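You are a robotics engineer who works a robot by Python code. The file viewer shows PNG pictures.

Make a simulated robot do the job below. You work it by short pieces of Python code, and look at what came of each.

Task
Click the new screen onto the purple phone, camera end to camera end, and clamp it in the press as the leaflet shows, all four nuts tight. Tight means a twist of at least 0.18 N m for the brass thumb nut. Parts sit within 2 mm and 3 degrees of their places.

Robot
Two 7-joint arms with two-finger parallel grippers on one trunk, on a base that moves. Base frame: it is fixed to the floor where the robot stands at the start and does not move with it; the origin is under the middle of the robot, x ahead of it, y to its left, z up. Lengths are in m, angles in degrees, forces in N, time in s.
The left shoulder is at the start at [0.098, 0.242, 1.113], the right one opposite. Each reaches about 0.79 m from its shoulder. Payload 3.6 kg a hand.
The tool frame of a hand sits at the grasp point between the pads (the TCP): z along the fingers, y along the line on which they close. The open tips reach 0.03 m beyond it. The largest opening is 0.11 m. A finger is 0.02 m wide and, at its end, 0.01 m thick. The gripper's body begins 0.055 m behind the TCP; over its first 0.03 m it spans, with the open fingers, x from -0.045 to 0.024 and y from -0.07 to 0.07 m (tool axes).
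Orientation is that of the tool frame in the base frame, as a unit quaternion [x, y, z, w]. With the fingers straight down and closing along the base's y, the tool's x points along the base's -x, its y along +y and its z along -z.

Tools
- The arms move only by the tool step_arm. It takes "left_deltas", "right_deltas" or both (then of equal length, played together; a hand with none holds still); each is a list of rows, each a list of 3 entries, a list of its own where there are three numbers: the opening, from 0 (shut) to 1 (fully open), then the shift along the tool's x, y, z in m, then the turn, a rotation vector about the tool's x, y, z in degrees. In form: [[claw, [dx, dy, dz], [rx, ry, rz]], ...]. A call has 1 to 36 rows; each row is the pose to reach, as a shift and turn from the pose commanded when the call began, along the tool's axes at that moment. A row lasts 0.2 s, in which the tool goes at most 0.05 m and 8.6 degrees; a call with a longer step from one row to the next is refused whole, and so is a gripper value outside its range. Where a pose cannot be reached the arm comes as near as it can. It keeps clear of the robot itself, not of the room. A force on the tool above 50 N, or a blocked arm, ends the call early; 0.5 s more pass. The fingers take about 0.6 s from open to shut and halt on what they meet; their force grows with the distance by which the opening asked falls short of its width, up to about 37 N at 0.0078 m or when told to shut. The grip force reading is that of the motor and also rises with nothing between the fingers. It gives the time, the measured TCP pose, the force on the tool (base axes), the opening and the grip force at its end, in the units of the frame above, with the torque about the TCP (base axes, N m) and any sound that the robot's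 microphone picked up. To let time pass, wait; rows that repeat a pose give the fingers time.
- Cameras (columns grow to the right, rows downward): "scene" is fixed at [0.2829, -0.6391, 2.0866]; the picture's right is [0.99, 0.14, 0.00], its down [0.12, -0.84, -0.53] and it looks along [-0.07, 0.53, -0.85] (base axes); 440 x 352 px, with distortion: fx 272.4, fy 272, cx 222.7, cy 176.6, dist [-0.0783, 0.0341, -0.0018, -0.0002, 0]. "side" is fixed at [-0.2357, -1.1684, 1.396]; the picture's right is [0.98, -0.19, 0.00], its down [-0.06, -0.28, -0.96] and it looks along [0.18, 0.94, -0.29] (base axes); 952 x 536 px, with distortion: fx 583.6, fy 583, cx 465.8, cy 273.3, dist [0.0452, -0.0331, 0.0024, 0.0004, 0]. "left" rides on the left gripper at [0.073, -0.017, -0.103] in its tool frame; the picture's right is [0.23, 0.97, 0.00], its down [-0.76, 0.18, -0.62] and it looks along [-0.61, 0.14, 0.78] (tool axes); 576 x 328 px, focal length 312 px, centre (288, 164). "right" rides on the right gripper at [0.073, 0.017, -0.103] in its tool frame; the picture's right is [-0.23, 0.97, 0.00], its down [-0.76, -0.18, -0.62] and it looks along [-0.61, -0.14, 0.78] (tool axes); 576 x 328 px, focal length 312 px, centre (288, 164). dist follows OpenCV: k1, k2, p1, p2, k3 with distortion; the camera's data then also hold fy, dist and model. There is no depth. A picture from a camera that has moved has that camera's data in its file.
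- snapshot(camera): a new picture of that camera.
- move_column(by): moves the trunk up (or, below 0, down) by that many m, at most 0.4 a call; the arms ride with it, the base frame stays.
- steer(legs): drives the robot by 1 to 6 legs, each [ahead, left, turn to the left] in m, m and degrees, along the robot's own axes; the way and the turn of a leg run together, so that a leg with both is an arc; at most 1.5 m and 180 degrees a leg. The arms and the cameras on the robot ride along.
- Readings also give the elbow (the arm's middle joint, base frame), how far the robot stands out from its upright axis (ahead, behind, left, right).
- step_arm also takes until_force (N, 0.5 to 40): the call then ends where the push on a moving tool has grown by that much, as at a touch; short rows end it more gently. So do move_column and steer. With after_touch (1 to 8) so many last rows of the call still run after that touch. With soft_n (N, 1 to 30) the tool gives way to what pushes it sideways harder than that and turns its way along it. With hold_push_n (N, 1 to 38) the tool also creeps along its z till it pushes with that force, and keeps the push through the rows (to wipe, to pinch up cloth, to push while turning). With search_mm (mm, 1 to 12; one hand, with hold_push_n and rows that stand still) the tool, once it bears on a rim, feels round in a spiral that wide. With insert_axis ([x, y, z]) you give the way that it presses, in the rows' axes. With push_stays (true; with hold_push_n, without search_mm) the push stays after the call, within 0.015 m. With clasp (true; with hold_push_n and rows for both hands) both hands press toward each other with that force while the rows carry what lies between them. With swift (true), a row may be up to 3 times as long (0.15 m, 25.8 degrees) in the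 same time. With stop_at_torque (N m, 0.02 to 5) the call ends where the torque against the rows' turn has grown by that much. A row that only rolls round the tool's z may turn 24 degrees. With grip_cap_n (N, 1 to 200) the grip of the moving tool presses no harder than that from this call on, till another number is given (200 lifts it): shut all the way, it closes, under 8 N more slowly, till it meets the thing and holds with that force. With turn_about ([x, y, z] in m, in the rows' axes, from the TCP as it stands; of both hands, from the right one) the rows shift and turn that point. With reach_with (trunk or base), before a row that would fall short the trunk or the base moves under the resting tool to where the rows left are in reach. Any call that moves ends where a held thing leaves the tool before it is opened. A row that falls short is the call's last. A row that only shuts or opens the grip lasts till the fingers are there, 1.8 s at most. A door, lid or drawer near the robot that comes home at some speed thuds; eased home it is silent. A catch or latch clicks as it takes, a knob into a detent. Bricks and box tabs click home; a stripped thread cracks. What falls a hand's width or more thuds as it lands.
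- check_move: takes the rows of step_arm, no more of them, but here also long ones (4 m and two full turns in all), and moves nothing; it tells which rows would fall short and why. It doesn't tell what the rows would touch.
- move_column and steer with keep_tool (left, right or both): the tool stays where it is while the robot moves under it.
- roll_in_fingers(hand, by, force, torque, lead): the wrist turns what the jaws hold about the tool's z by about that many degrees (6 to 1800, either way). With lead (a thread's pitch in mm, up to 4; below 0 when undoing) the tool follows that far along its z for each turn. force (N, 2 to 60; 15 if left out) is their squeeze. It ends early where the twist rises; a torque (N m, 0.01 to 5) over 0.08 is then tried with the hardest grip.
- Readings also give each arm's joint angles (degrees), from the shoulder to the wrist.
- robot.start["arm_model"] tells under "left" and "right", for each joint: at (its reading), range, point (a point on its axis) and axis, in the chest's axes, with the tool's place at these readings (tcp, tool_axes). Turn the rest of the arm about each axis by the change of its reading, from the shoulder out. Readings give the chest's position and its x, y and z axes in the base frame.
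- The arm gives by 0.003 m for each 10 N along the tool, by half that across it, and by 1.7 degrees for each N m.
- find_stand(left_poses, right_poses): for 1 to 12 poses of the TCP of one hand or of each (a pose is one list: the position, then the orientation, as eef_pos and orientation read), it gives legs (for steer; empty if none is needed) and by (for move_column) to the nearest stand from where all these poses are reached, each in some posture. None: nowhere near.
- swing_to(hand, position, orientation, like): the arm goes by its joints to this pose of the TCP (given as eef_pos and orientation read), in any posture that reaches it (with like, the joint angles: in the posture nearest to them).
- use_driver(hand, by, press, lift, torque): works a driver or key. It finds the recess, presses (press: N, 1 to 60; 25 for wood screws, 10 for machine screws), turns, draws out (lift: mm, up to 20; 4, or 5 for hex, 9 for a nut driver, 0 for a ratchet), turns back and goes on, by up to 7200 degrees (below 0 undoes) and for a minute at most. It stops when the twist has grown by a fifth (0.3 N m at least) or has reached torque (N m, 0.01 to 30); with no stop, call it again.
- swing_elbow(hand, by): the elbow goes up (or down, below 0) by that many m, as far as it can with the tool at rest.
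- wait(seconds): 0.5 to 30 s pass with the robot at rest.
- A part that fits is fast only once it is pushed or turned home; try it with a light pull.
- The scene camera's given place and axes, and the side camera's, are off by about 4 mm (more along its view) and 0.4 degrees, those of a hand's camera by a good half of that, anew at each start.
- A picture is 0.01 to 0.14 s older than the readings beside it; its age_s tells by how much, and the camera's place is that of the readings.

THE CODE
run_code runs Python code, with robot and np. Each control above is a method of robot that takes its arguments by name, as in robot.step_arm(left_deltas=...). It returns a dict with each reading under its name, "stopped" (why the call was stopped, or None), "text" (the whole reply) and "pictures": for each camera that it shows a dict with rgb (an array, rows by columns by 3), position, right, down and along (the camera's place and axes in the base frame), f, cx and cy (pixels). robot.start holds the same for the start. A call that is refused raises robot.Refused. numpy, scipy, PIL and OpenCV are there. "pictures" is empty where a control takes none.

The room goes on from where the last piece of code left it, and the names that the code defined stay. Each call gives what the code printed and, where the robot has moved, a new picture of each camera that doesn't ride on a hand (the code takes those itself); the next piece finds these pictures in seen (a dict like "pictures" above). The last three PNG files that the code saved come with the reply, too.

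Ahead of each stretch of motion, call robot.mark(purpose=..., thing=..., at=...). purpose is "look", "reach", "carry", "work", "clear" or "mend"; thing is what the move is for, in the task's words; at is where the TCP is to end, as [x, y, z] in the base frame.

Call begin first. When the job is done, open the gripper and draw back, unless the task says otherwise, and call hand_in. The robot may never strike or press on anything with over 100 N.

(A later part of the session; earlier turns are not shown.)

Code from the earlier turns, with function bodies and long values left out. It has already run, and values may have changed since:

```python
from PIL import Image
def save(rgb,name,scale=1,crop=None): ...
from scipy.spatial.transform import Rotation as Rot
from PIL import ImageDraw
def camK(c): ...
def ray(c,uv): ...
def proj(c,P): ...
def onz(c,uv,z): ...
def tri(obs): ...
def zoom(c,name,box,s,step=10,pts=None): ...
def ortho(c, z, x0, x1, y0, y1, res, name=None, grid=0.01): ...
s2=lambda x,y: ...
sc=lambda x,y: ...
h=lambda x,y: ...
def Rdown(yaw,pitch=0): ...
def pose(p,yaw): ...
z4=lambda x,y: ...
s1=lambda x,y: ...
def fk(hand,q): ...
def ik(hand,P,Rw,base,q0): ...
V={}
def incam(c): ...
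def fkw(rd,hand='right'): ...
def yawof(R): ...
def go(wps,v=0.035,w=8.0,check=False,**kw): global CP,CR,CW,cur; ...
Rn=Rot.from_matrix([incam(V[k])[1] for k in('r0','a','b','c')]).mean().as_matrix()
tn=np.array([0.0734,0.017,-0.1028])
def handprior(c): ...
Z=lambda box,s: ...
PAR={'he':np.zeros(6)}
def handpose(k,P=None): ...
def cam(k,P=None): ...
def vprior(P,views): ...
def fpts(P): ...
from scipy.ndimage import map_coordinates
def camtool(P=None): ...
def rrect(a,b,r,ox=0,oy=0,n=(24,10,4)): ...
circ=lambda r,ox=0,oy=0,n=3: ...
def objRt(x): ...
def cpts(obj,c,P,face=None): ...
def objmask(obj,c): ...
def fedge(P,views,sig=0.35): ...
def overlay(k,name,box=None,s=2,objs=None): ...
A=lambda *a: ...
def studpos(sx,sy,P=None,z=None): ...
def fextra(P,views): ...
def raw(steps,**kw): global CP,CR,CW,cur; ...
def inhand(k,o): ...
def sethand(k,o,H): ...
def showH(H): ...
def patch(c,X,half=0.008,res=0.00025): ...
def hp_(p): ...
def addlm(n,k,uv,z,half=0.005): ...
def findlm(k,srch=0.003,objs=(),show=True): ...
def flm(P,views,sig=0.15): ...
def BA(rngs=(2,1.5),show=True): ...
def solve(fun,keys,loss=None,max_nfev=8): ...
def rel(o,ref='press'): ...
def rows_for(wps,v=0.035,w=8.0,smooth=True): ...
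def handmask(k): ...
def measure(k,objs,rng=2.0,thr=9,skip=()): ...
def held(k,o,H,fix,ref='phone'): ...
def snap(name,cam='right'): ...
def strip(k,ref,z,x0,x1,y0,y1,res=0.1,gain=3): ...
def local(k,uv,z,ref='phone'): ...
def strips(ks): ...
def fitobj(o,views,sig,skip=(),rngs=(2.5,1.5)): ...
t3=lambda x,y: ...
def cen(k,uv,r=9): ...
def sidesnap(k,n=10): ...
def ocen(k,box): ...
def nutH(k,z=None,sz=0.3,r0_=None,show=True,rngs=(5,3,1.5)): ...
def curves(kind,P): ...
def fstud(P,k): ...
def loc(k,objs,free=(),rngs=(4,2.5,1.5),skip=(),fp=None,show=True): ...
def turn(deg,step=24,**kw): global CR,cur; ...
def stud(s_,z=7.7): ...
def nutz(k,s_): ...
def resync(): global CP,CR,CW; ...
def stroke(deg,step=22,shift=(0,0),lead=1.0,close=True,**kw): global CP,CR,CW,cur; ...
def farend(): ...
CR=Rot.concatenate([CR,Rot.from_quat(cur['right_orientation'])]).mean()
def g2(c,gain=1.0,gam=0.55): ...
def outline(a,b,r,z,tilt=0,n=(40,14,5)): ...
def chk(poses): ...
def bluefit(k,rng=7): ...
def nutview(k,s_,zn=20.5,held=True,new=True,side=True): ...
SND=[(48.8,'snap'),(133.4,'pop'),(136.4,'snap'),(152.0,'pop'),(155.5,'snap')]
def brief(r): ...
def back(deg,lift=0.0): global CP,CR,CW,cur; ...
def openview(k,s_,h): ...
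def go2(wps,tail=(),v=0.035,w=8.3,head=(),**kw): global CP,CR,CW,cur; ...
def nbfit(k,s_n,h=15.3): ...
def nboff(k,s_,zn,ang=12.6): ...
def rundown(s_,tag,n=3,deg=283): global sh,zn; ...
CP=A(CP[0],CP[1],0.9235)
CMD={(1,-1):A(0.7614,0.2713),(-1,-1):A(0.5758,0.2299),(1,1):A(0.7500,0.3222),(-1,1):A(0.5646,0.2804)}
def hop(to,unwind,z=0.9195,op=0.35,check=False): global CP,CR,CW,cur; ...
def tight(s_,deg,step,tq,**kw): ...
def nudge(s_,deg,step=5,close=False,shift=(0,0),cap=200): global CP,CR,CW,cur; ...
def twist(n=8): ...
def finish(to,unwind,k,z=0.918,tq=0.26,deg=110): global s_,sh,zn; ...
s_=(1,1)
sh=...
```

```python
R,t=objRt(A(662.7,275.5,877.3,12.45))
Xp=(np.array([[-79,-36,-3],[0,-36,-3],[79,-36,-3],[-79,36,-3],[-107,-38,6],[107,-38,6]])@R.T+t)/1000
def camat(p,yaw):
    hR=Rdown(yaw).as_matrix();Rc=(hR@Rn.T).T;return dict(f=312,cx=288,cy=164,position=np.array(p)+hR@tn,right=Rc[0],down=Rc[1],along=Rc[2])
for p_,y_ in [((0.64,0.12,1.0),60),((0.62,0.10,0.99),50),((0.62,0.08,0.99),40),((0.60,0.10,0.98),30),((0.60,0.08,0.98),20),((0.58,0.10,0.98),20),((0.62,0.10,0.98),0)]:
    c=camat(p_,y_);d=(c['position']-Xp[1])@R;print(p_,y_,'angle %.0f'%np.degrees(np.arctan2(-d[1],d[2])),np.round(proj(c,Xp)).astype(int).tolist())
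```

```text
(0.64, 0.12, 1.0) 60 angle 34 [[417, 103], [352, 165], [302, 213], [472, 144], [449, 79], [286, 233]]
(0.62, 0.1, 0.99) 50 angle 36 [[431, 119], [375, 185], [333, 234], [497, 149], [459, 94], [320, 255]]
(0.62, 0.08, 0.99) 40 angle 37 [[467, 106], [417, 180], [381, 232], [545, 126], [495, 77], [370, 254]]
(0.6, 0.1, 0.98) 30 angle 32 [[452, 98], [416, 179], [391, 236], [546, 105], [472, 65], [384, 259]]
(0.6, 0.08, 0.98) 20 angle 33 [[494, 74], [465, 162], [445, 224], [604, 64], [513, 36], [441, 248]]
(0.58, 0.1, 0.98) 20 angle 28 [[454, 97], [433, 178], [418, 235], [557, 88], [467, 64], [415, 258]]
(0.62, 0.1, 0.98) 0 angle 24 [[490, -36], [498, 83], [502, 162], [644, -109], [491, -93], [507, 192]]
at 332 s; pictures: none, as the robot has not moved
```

```python
def camat2(p,Rr):
    hR=Rr.as_matrix();Rc=(hR@Rn.T).T;return dict(f=312,cx=288,cy=164,position=np.array(p)+hR@tn,right=Rc[0],down=Rc[1],along=Rc[2])
for p_,y_,tx,ty in [((0.62,0.06,0.99),15,15,-8),((0.60,0.06,0.99),15,18,-12),((0.60,0.08,0.99),10,20,-15),((0.58,0.08,0.99),15,20,-15)]:
    Rr=Rot.from_rotvec([tx,ty,0],degrees=True)*Rdown(y_)
    c=camat2(p_,Rr);d=(c['position']-Xp[1])@R;print(p_,y_,'angle %.0f'%np.degrees(np.arctan2(-d[1],d[2])),np.round(proj(c,Xp)).astype(int).tolist())
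    chk([(CP+A(0,0,0.04),CR),(A(*p_),Rr)])
```

```text
(0.62, 0.06, 0.99) 15 angle 40 [[474, -22], [448, 74], [431, 137], [567, -49], [493, -66], [429, 160]]
every row is in reach
(0.6, 0.06, 0.99) 15 angle 41 [[453, -9], [429, 77], [414, 133], [540, -36], [471, -46], [412, 154]]
every row is in reach
(0.6, 0.08, 0.99) 10 angle 38 [[423, -33], [410, 58], [402, 115], [516, -73], [436, -75], [402, 137]]
every row is in reach
(0.58, 0.08, 0.99) 15 angle 38 [[414, 9], [397, 86], [386, 135], [498, -20], [427, -24], [385, 155]]
every row is in reach
at 332 s; pictures: scene, side
```

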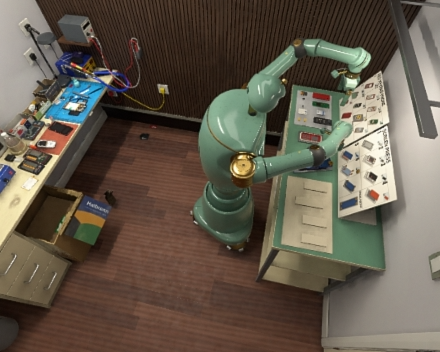

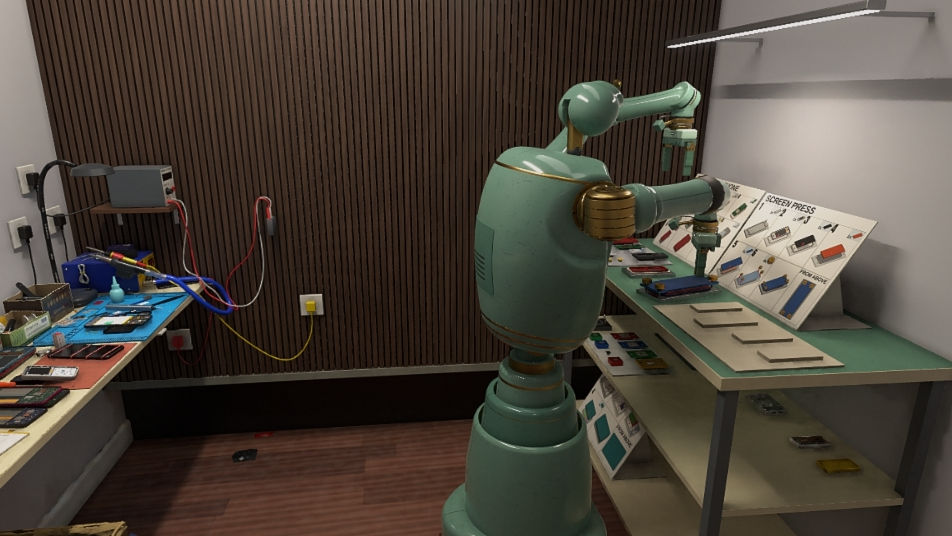

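```python
pe=A(0.62,0.04,0.985);Re=Rot.from_rotvec([12,-2,0],degrees=True)*Rdown(16)
print(np.round(proj(camat2(pe,Re),Xp)).astype(int).tolist())
robot.mark(purpose="clear",thing="brass thumb nut and press",at=[float(x) for x in pe])
CW=0.35
wp=[(CP+A(0,0,0.028),CR,0.35),(A(0.705,0.22,0.985),Rot.from_rotvec([4,-1,0],degrees=True)*Rdown(-9),0.6),(pe,Re,0.75)]
ck=robot.check_move(right_deltas=rows_for(wp,0.035,8.3))['text'];print(ck)
assert ck.startswith('every')
r=go2(wp,head=[[0.35,[0,0,0],[0,0,0]]])
c=snap('END');c['rgb']=np.mean([robot.snapshot(camera='right')['pictures']['right']['rgb'] for i in range(8)],axis=0)
zoom(c,'a.png',(0,0,576,328),3,50);zoom(g2(c,1.1),'b.png',(420,0,576,200),7,20);farend();print(SND)
```

```text
[[506, 7], [478, 100], [459, 164], [597, -16], [526, -35], [457, 188]]
every row is in reach
t 335.5 fk [621.8  41.4 985.1] cmd [620.  40. 985.] yaw 15.9 F [0.5, 0.3, 0.1] T [0.01, -0.02, 0.02] w 0.0815 gf 0.0 j7 -148.1
plate rows far, near [281.63 284.74]
[(48.8, 'snap'), (133.4, 'pop'), (136.4, 'snap'), (152.0, 'pop'), (155.5, 'snap'), (280.0, 'pop'), (287.0, 'snap'), (292.7, 'pop'), (300.0, 'snap')]
at 336 s; pictures: scene, side, a.png, b.png, z.png
```

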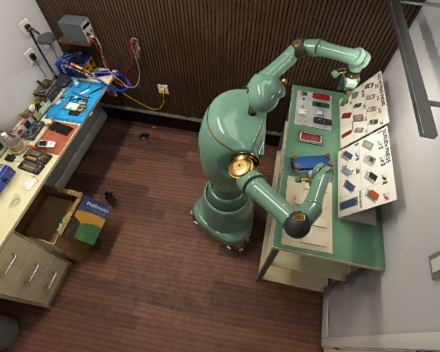

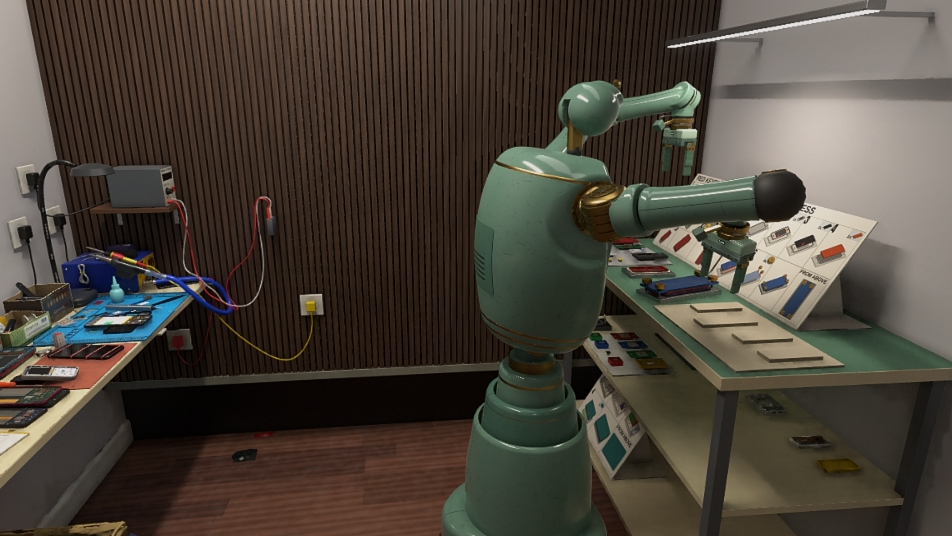

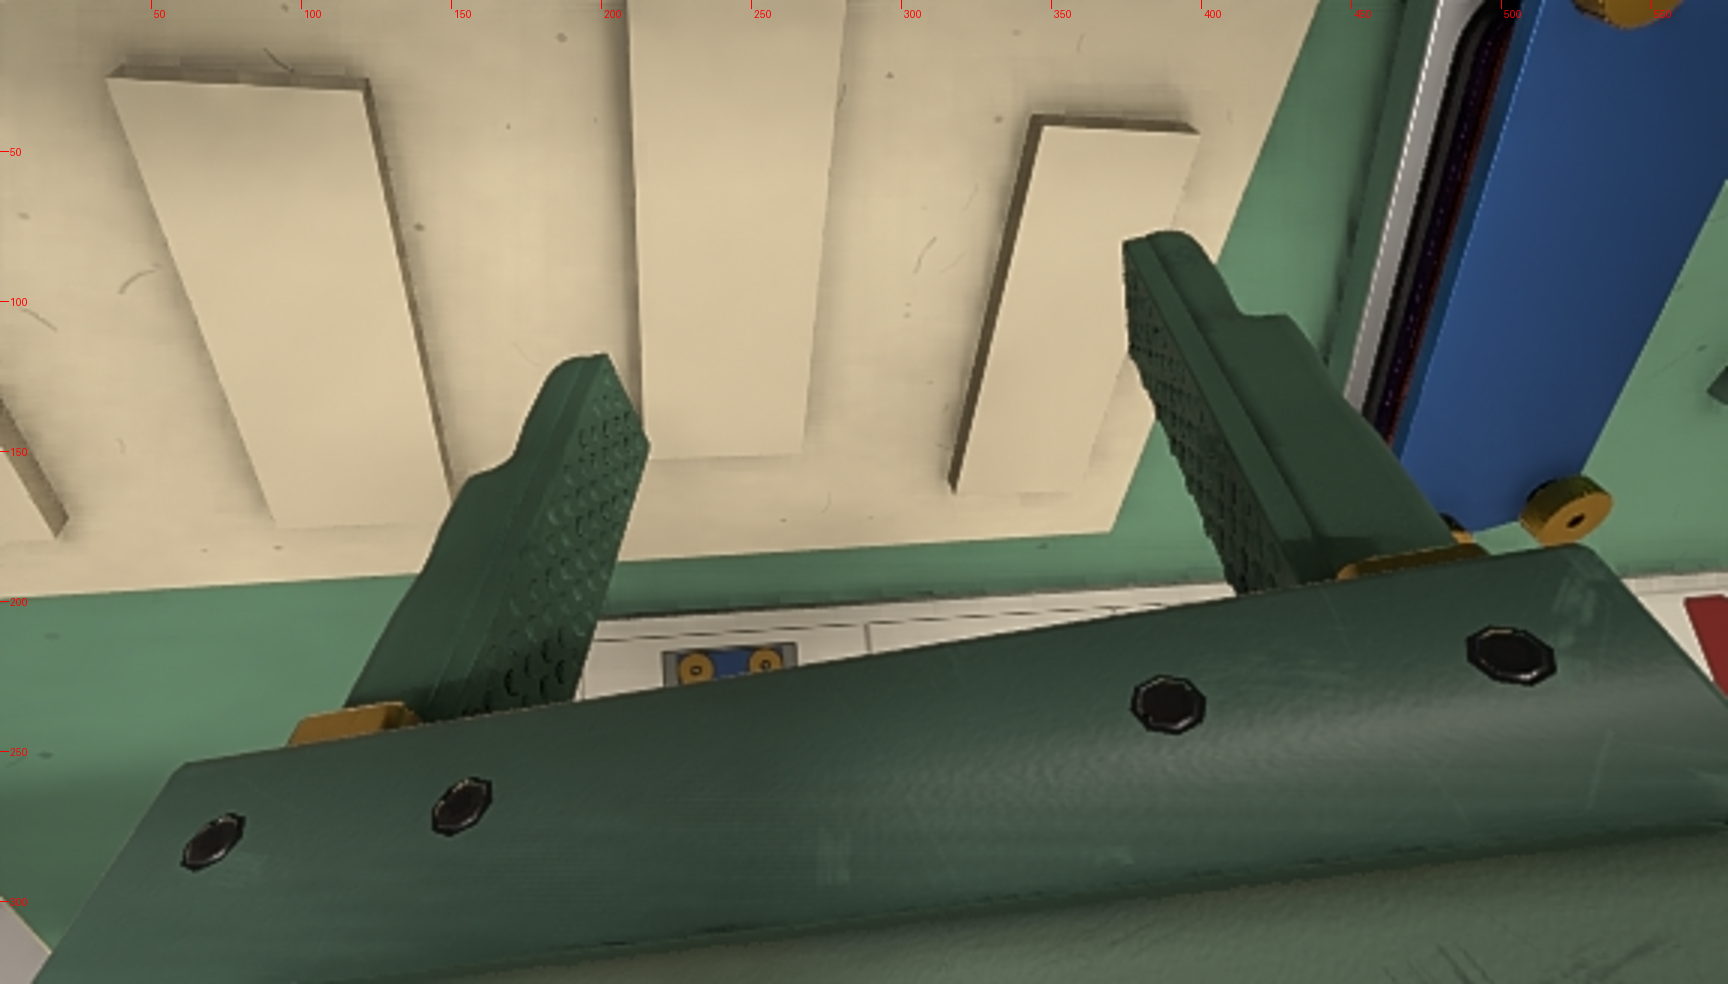

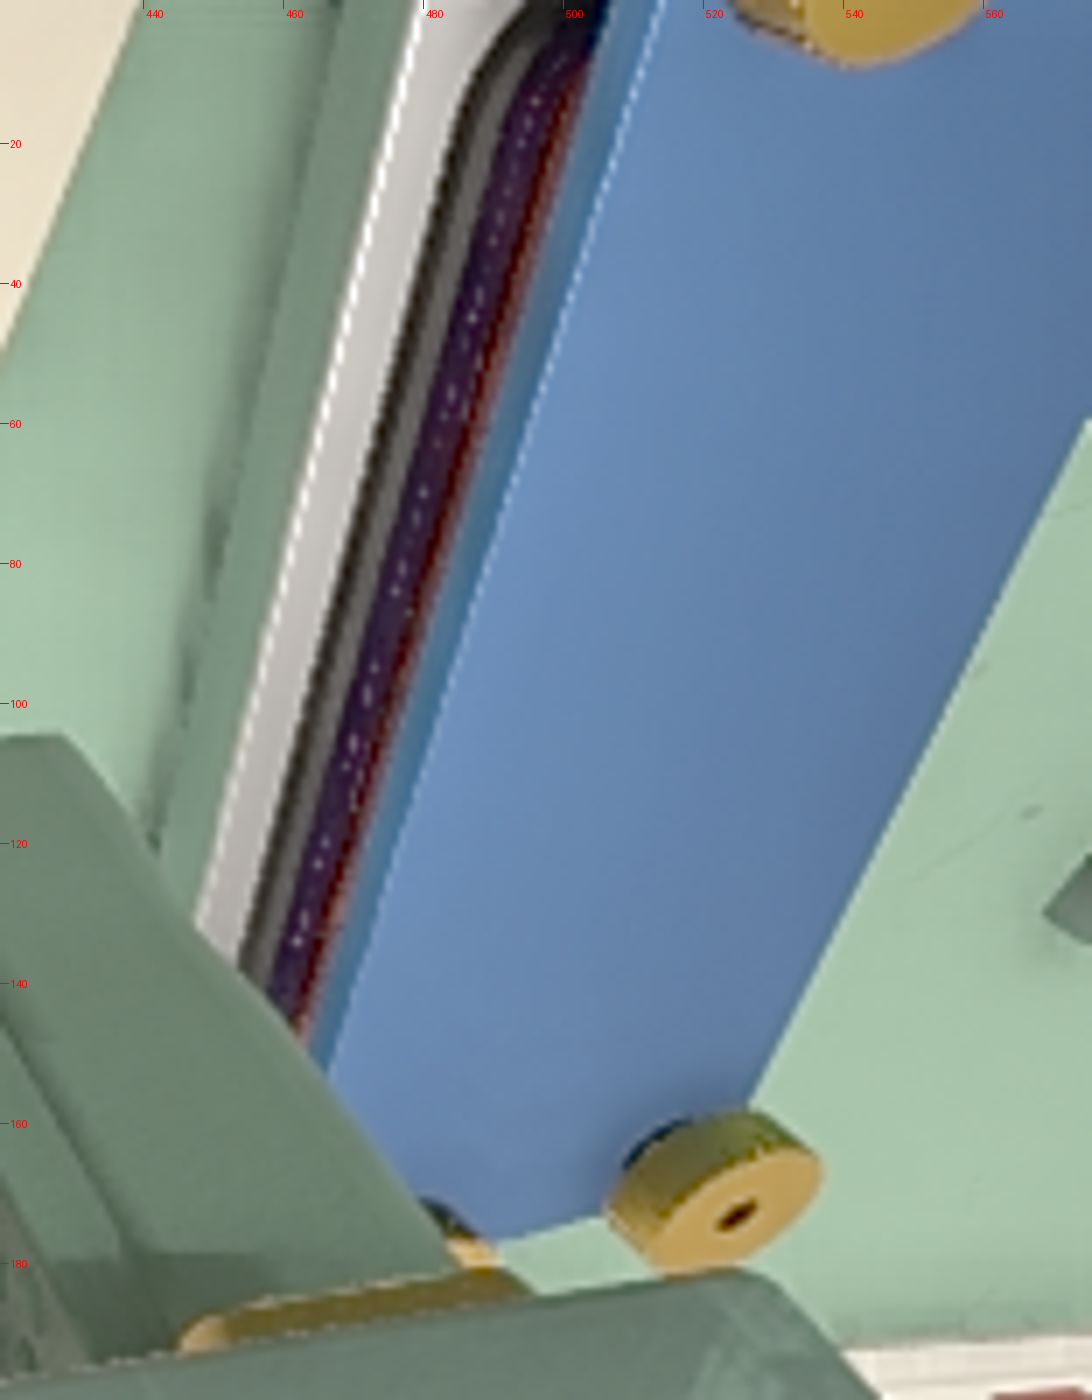

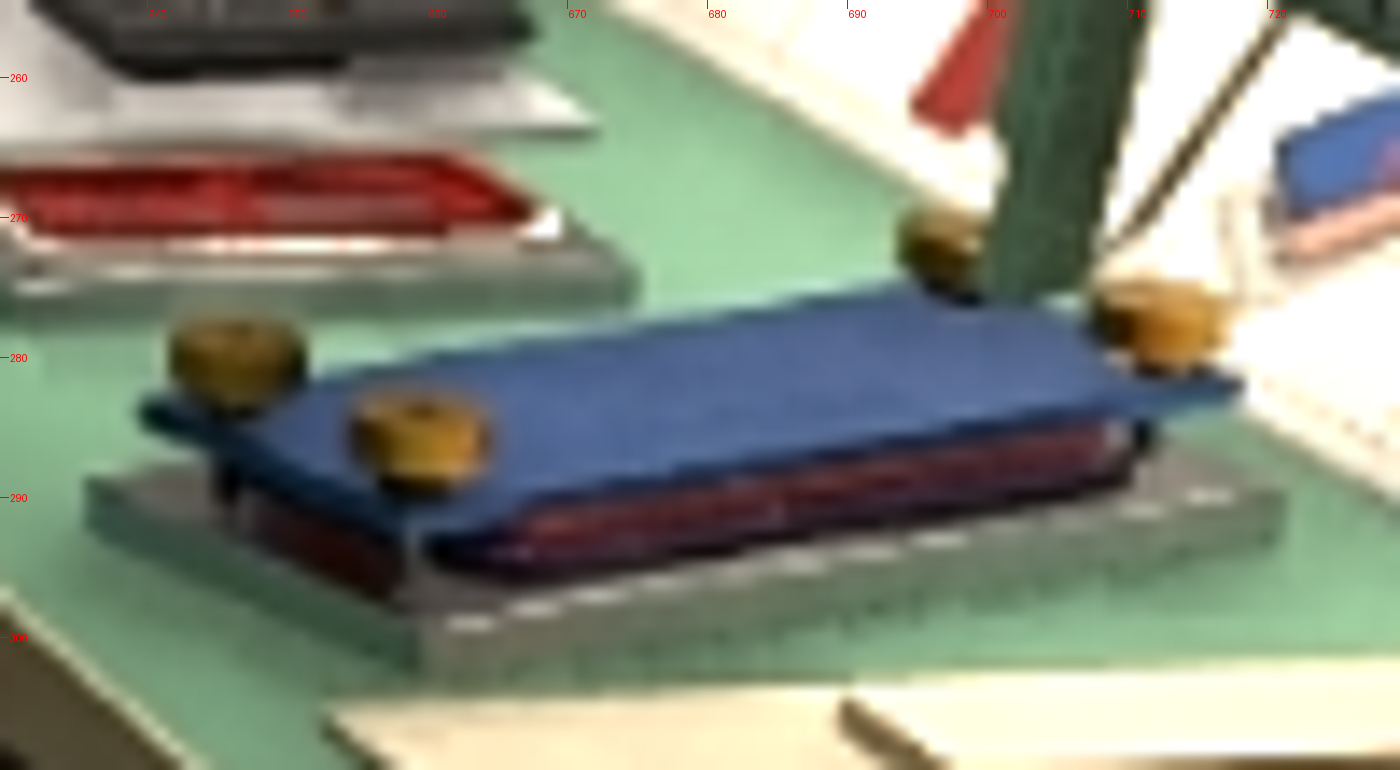

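```python
c=V['END'];handprior(c);PAR['v_END']=np.zeros(6);cc=cam('END');a=np.asarray(c['rgb'],float)
# rectify the right-hand side of the stack onto planes at known heights, in the press's frame
def strip2(o,z,xs,ys):
    R,t=objRt(A(o[0],o[1],z,o[2]));X,Y=np.meshgrid(xs,ys);P_=(np.c_[X.ravel(),Y.ravel(),0*X.ravel()]@R.T+t)/1000;uv=proj(cc,P_)
    return np.stack([map_coordinates(a[...,i],[uv[:,1],uv[:,0]],order=3,mode='nearest').reshape(X.shape) for i in range(3)],-1)
o=(662.6,275.5,12.4);ys=np.arange(-55,-28,0.1)
for x0,x1 in((-68,-45),(-30,0),(10,35)):
    xs=np.arange(x0,x1,0.5)
    p1=strip2(o,862.7,xs,ys).mean(1);L=p1.sum(1);g=np.gradient(L);m=ys<-45;e_press=ys[m][np.argmax(g[m])]
    m=(ys>-47)&(ys<-38);e_nest=ys[m][np.argmin(g[m])]
    p2=strip2(o,883.3,xs,ys).mean(1);L=p2.sum(1);g=np.gradient(L);m=(ys>-42)&(ys<-34);e_plate=ys[m][np.argmax(L[m])]
    p3=strip2(o,871.1,xs,ys).mean(1);w=p3[:,0]-p3[:,2];g=np.gradient(w);m=(ys>-41)&(ys<-32);e_pad=ys[m][np.argmax(g[m])]
    m=(ys>-41)&(ys<-35.5);e_ph=ys[m][np.argmax(p3.sum(1)[m])]
    print((x0,x1),'press edge %.1f (-49.1) nest %.1f (-41.9) plate top %.1f (-38.7) phone rim %.1f (-37.3) pad foot %.1f (-35.9)'%(e_press,e_nest,e_plate,e_ph,e_pad))
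im=strip2(o,871.1,np.arange(-90,50,0.1),np.arange(-58,-22,0.1));im=np.clip(255*(np.clip(im,0,255)/255)**0.5,0,255).astype(np.uint8)[::-1]
I_=Image.fromarray(im);d=ImageDraw.Draw(I_)
for x in range(-90,50,10): d.line([(x+90)*10,0,(x+90)*10,10],fill='red');d.text(((x+90)*10+2,10),str(x),fill='red')
I_.save('a.png')
# side camera: pad's ends against the press, now and before the nuts went on
print([k for k in V if k.startswith('S')])
```

```text
(-68, -45) press edge -49.0 (-49.1) nest -41.2 (-41.9) plate top -38.5 (-38.7) phone rim -39.1 (-37.3) pad foot -35.4 (-35.9)
(-30, 0) press edge -48.9 (-49.1) nest -40.9 (-41.9) plate top -38.2 (-38.7) phone rim -39.0 (-37.3) pad foot -35.7 (-35.9)
(10, 35) press edge -49.0 (-49.1) nest -40.8 (-41.9) plate top -37.9 (-38.7) phone rim -39.0 (-37.3) pad foot -35.9 (-35.9)
['S0', 'S1', 'Sk', 'S2', 'S3', 'S4']
at 336 s; pictures: a.png
```

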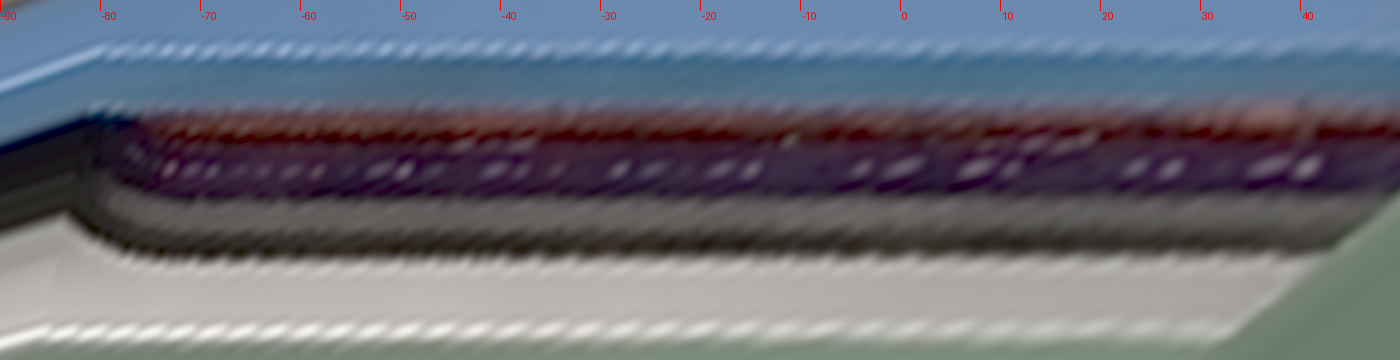

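```python
r=robot.wait(seconds=3);print([l for l in r['text'].split('\n') if l.startswith(('t:','heard','right_grip','right_mean','left_mean'))])
```

```text
['t: 338.5', 'left_mean force: [0.03, 0.06, 0.12]', 'right_mean force: [-0.02, 0.0, 0.06]', 'right_grip_width: 0.0815', 'right_grip_force: 0.1']
at 339 s; pictures: scene, side
```

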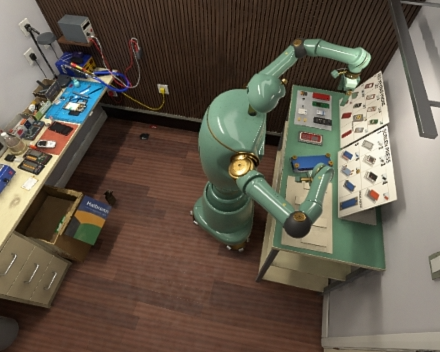

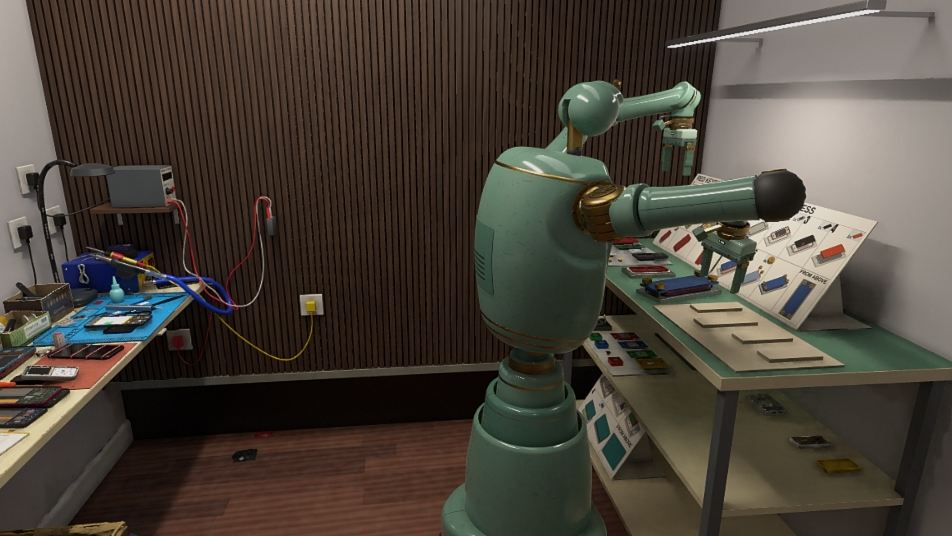

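Request:
hand_in()

```text
Handed in.
```

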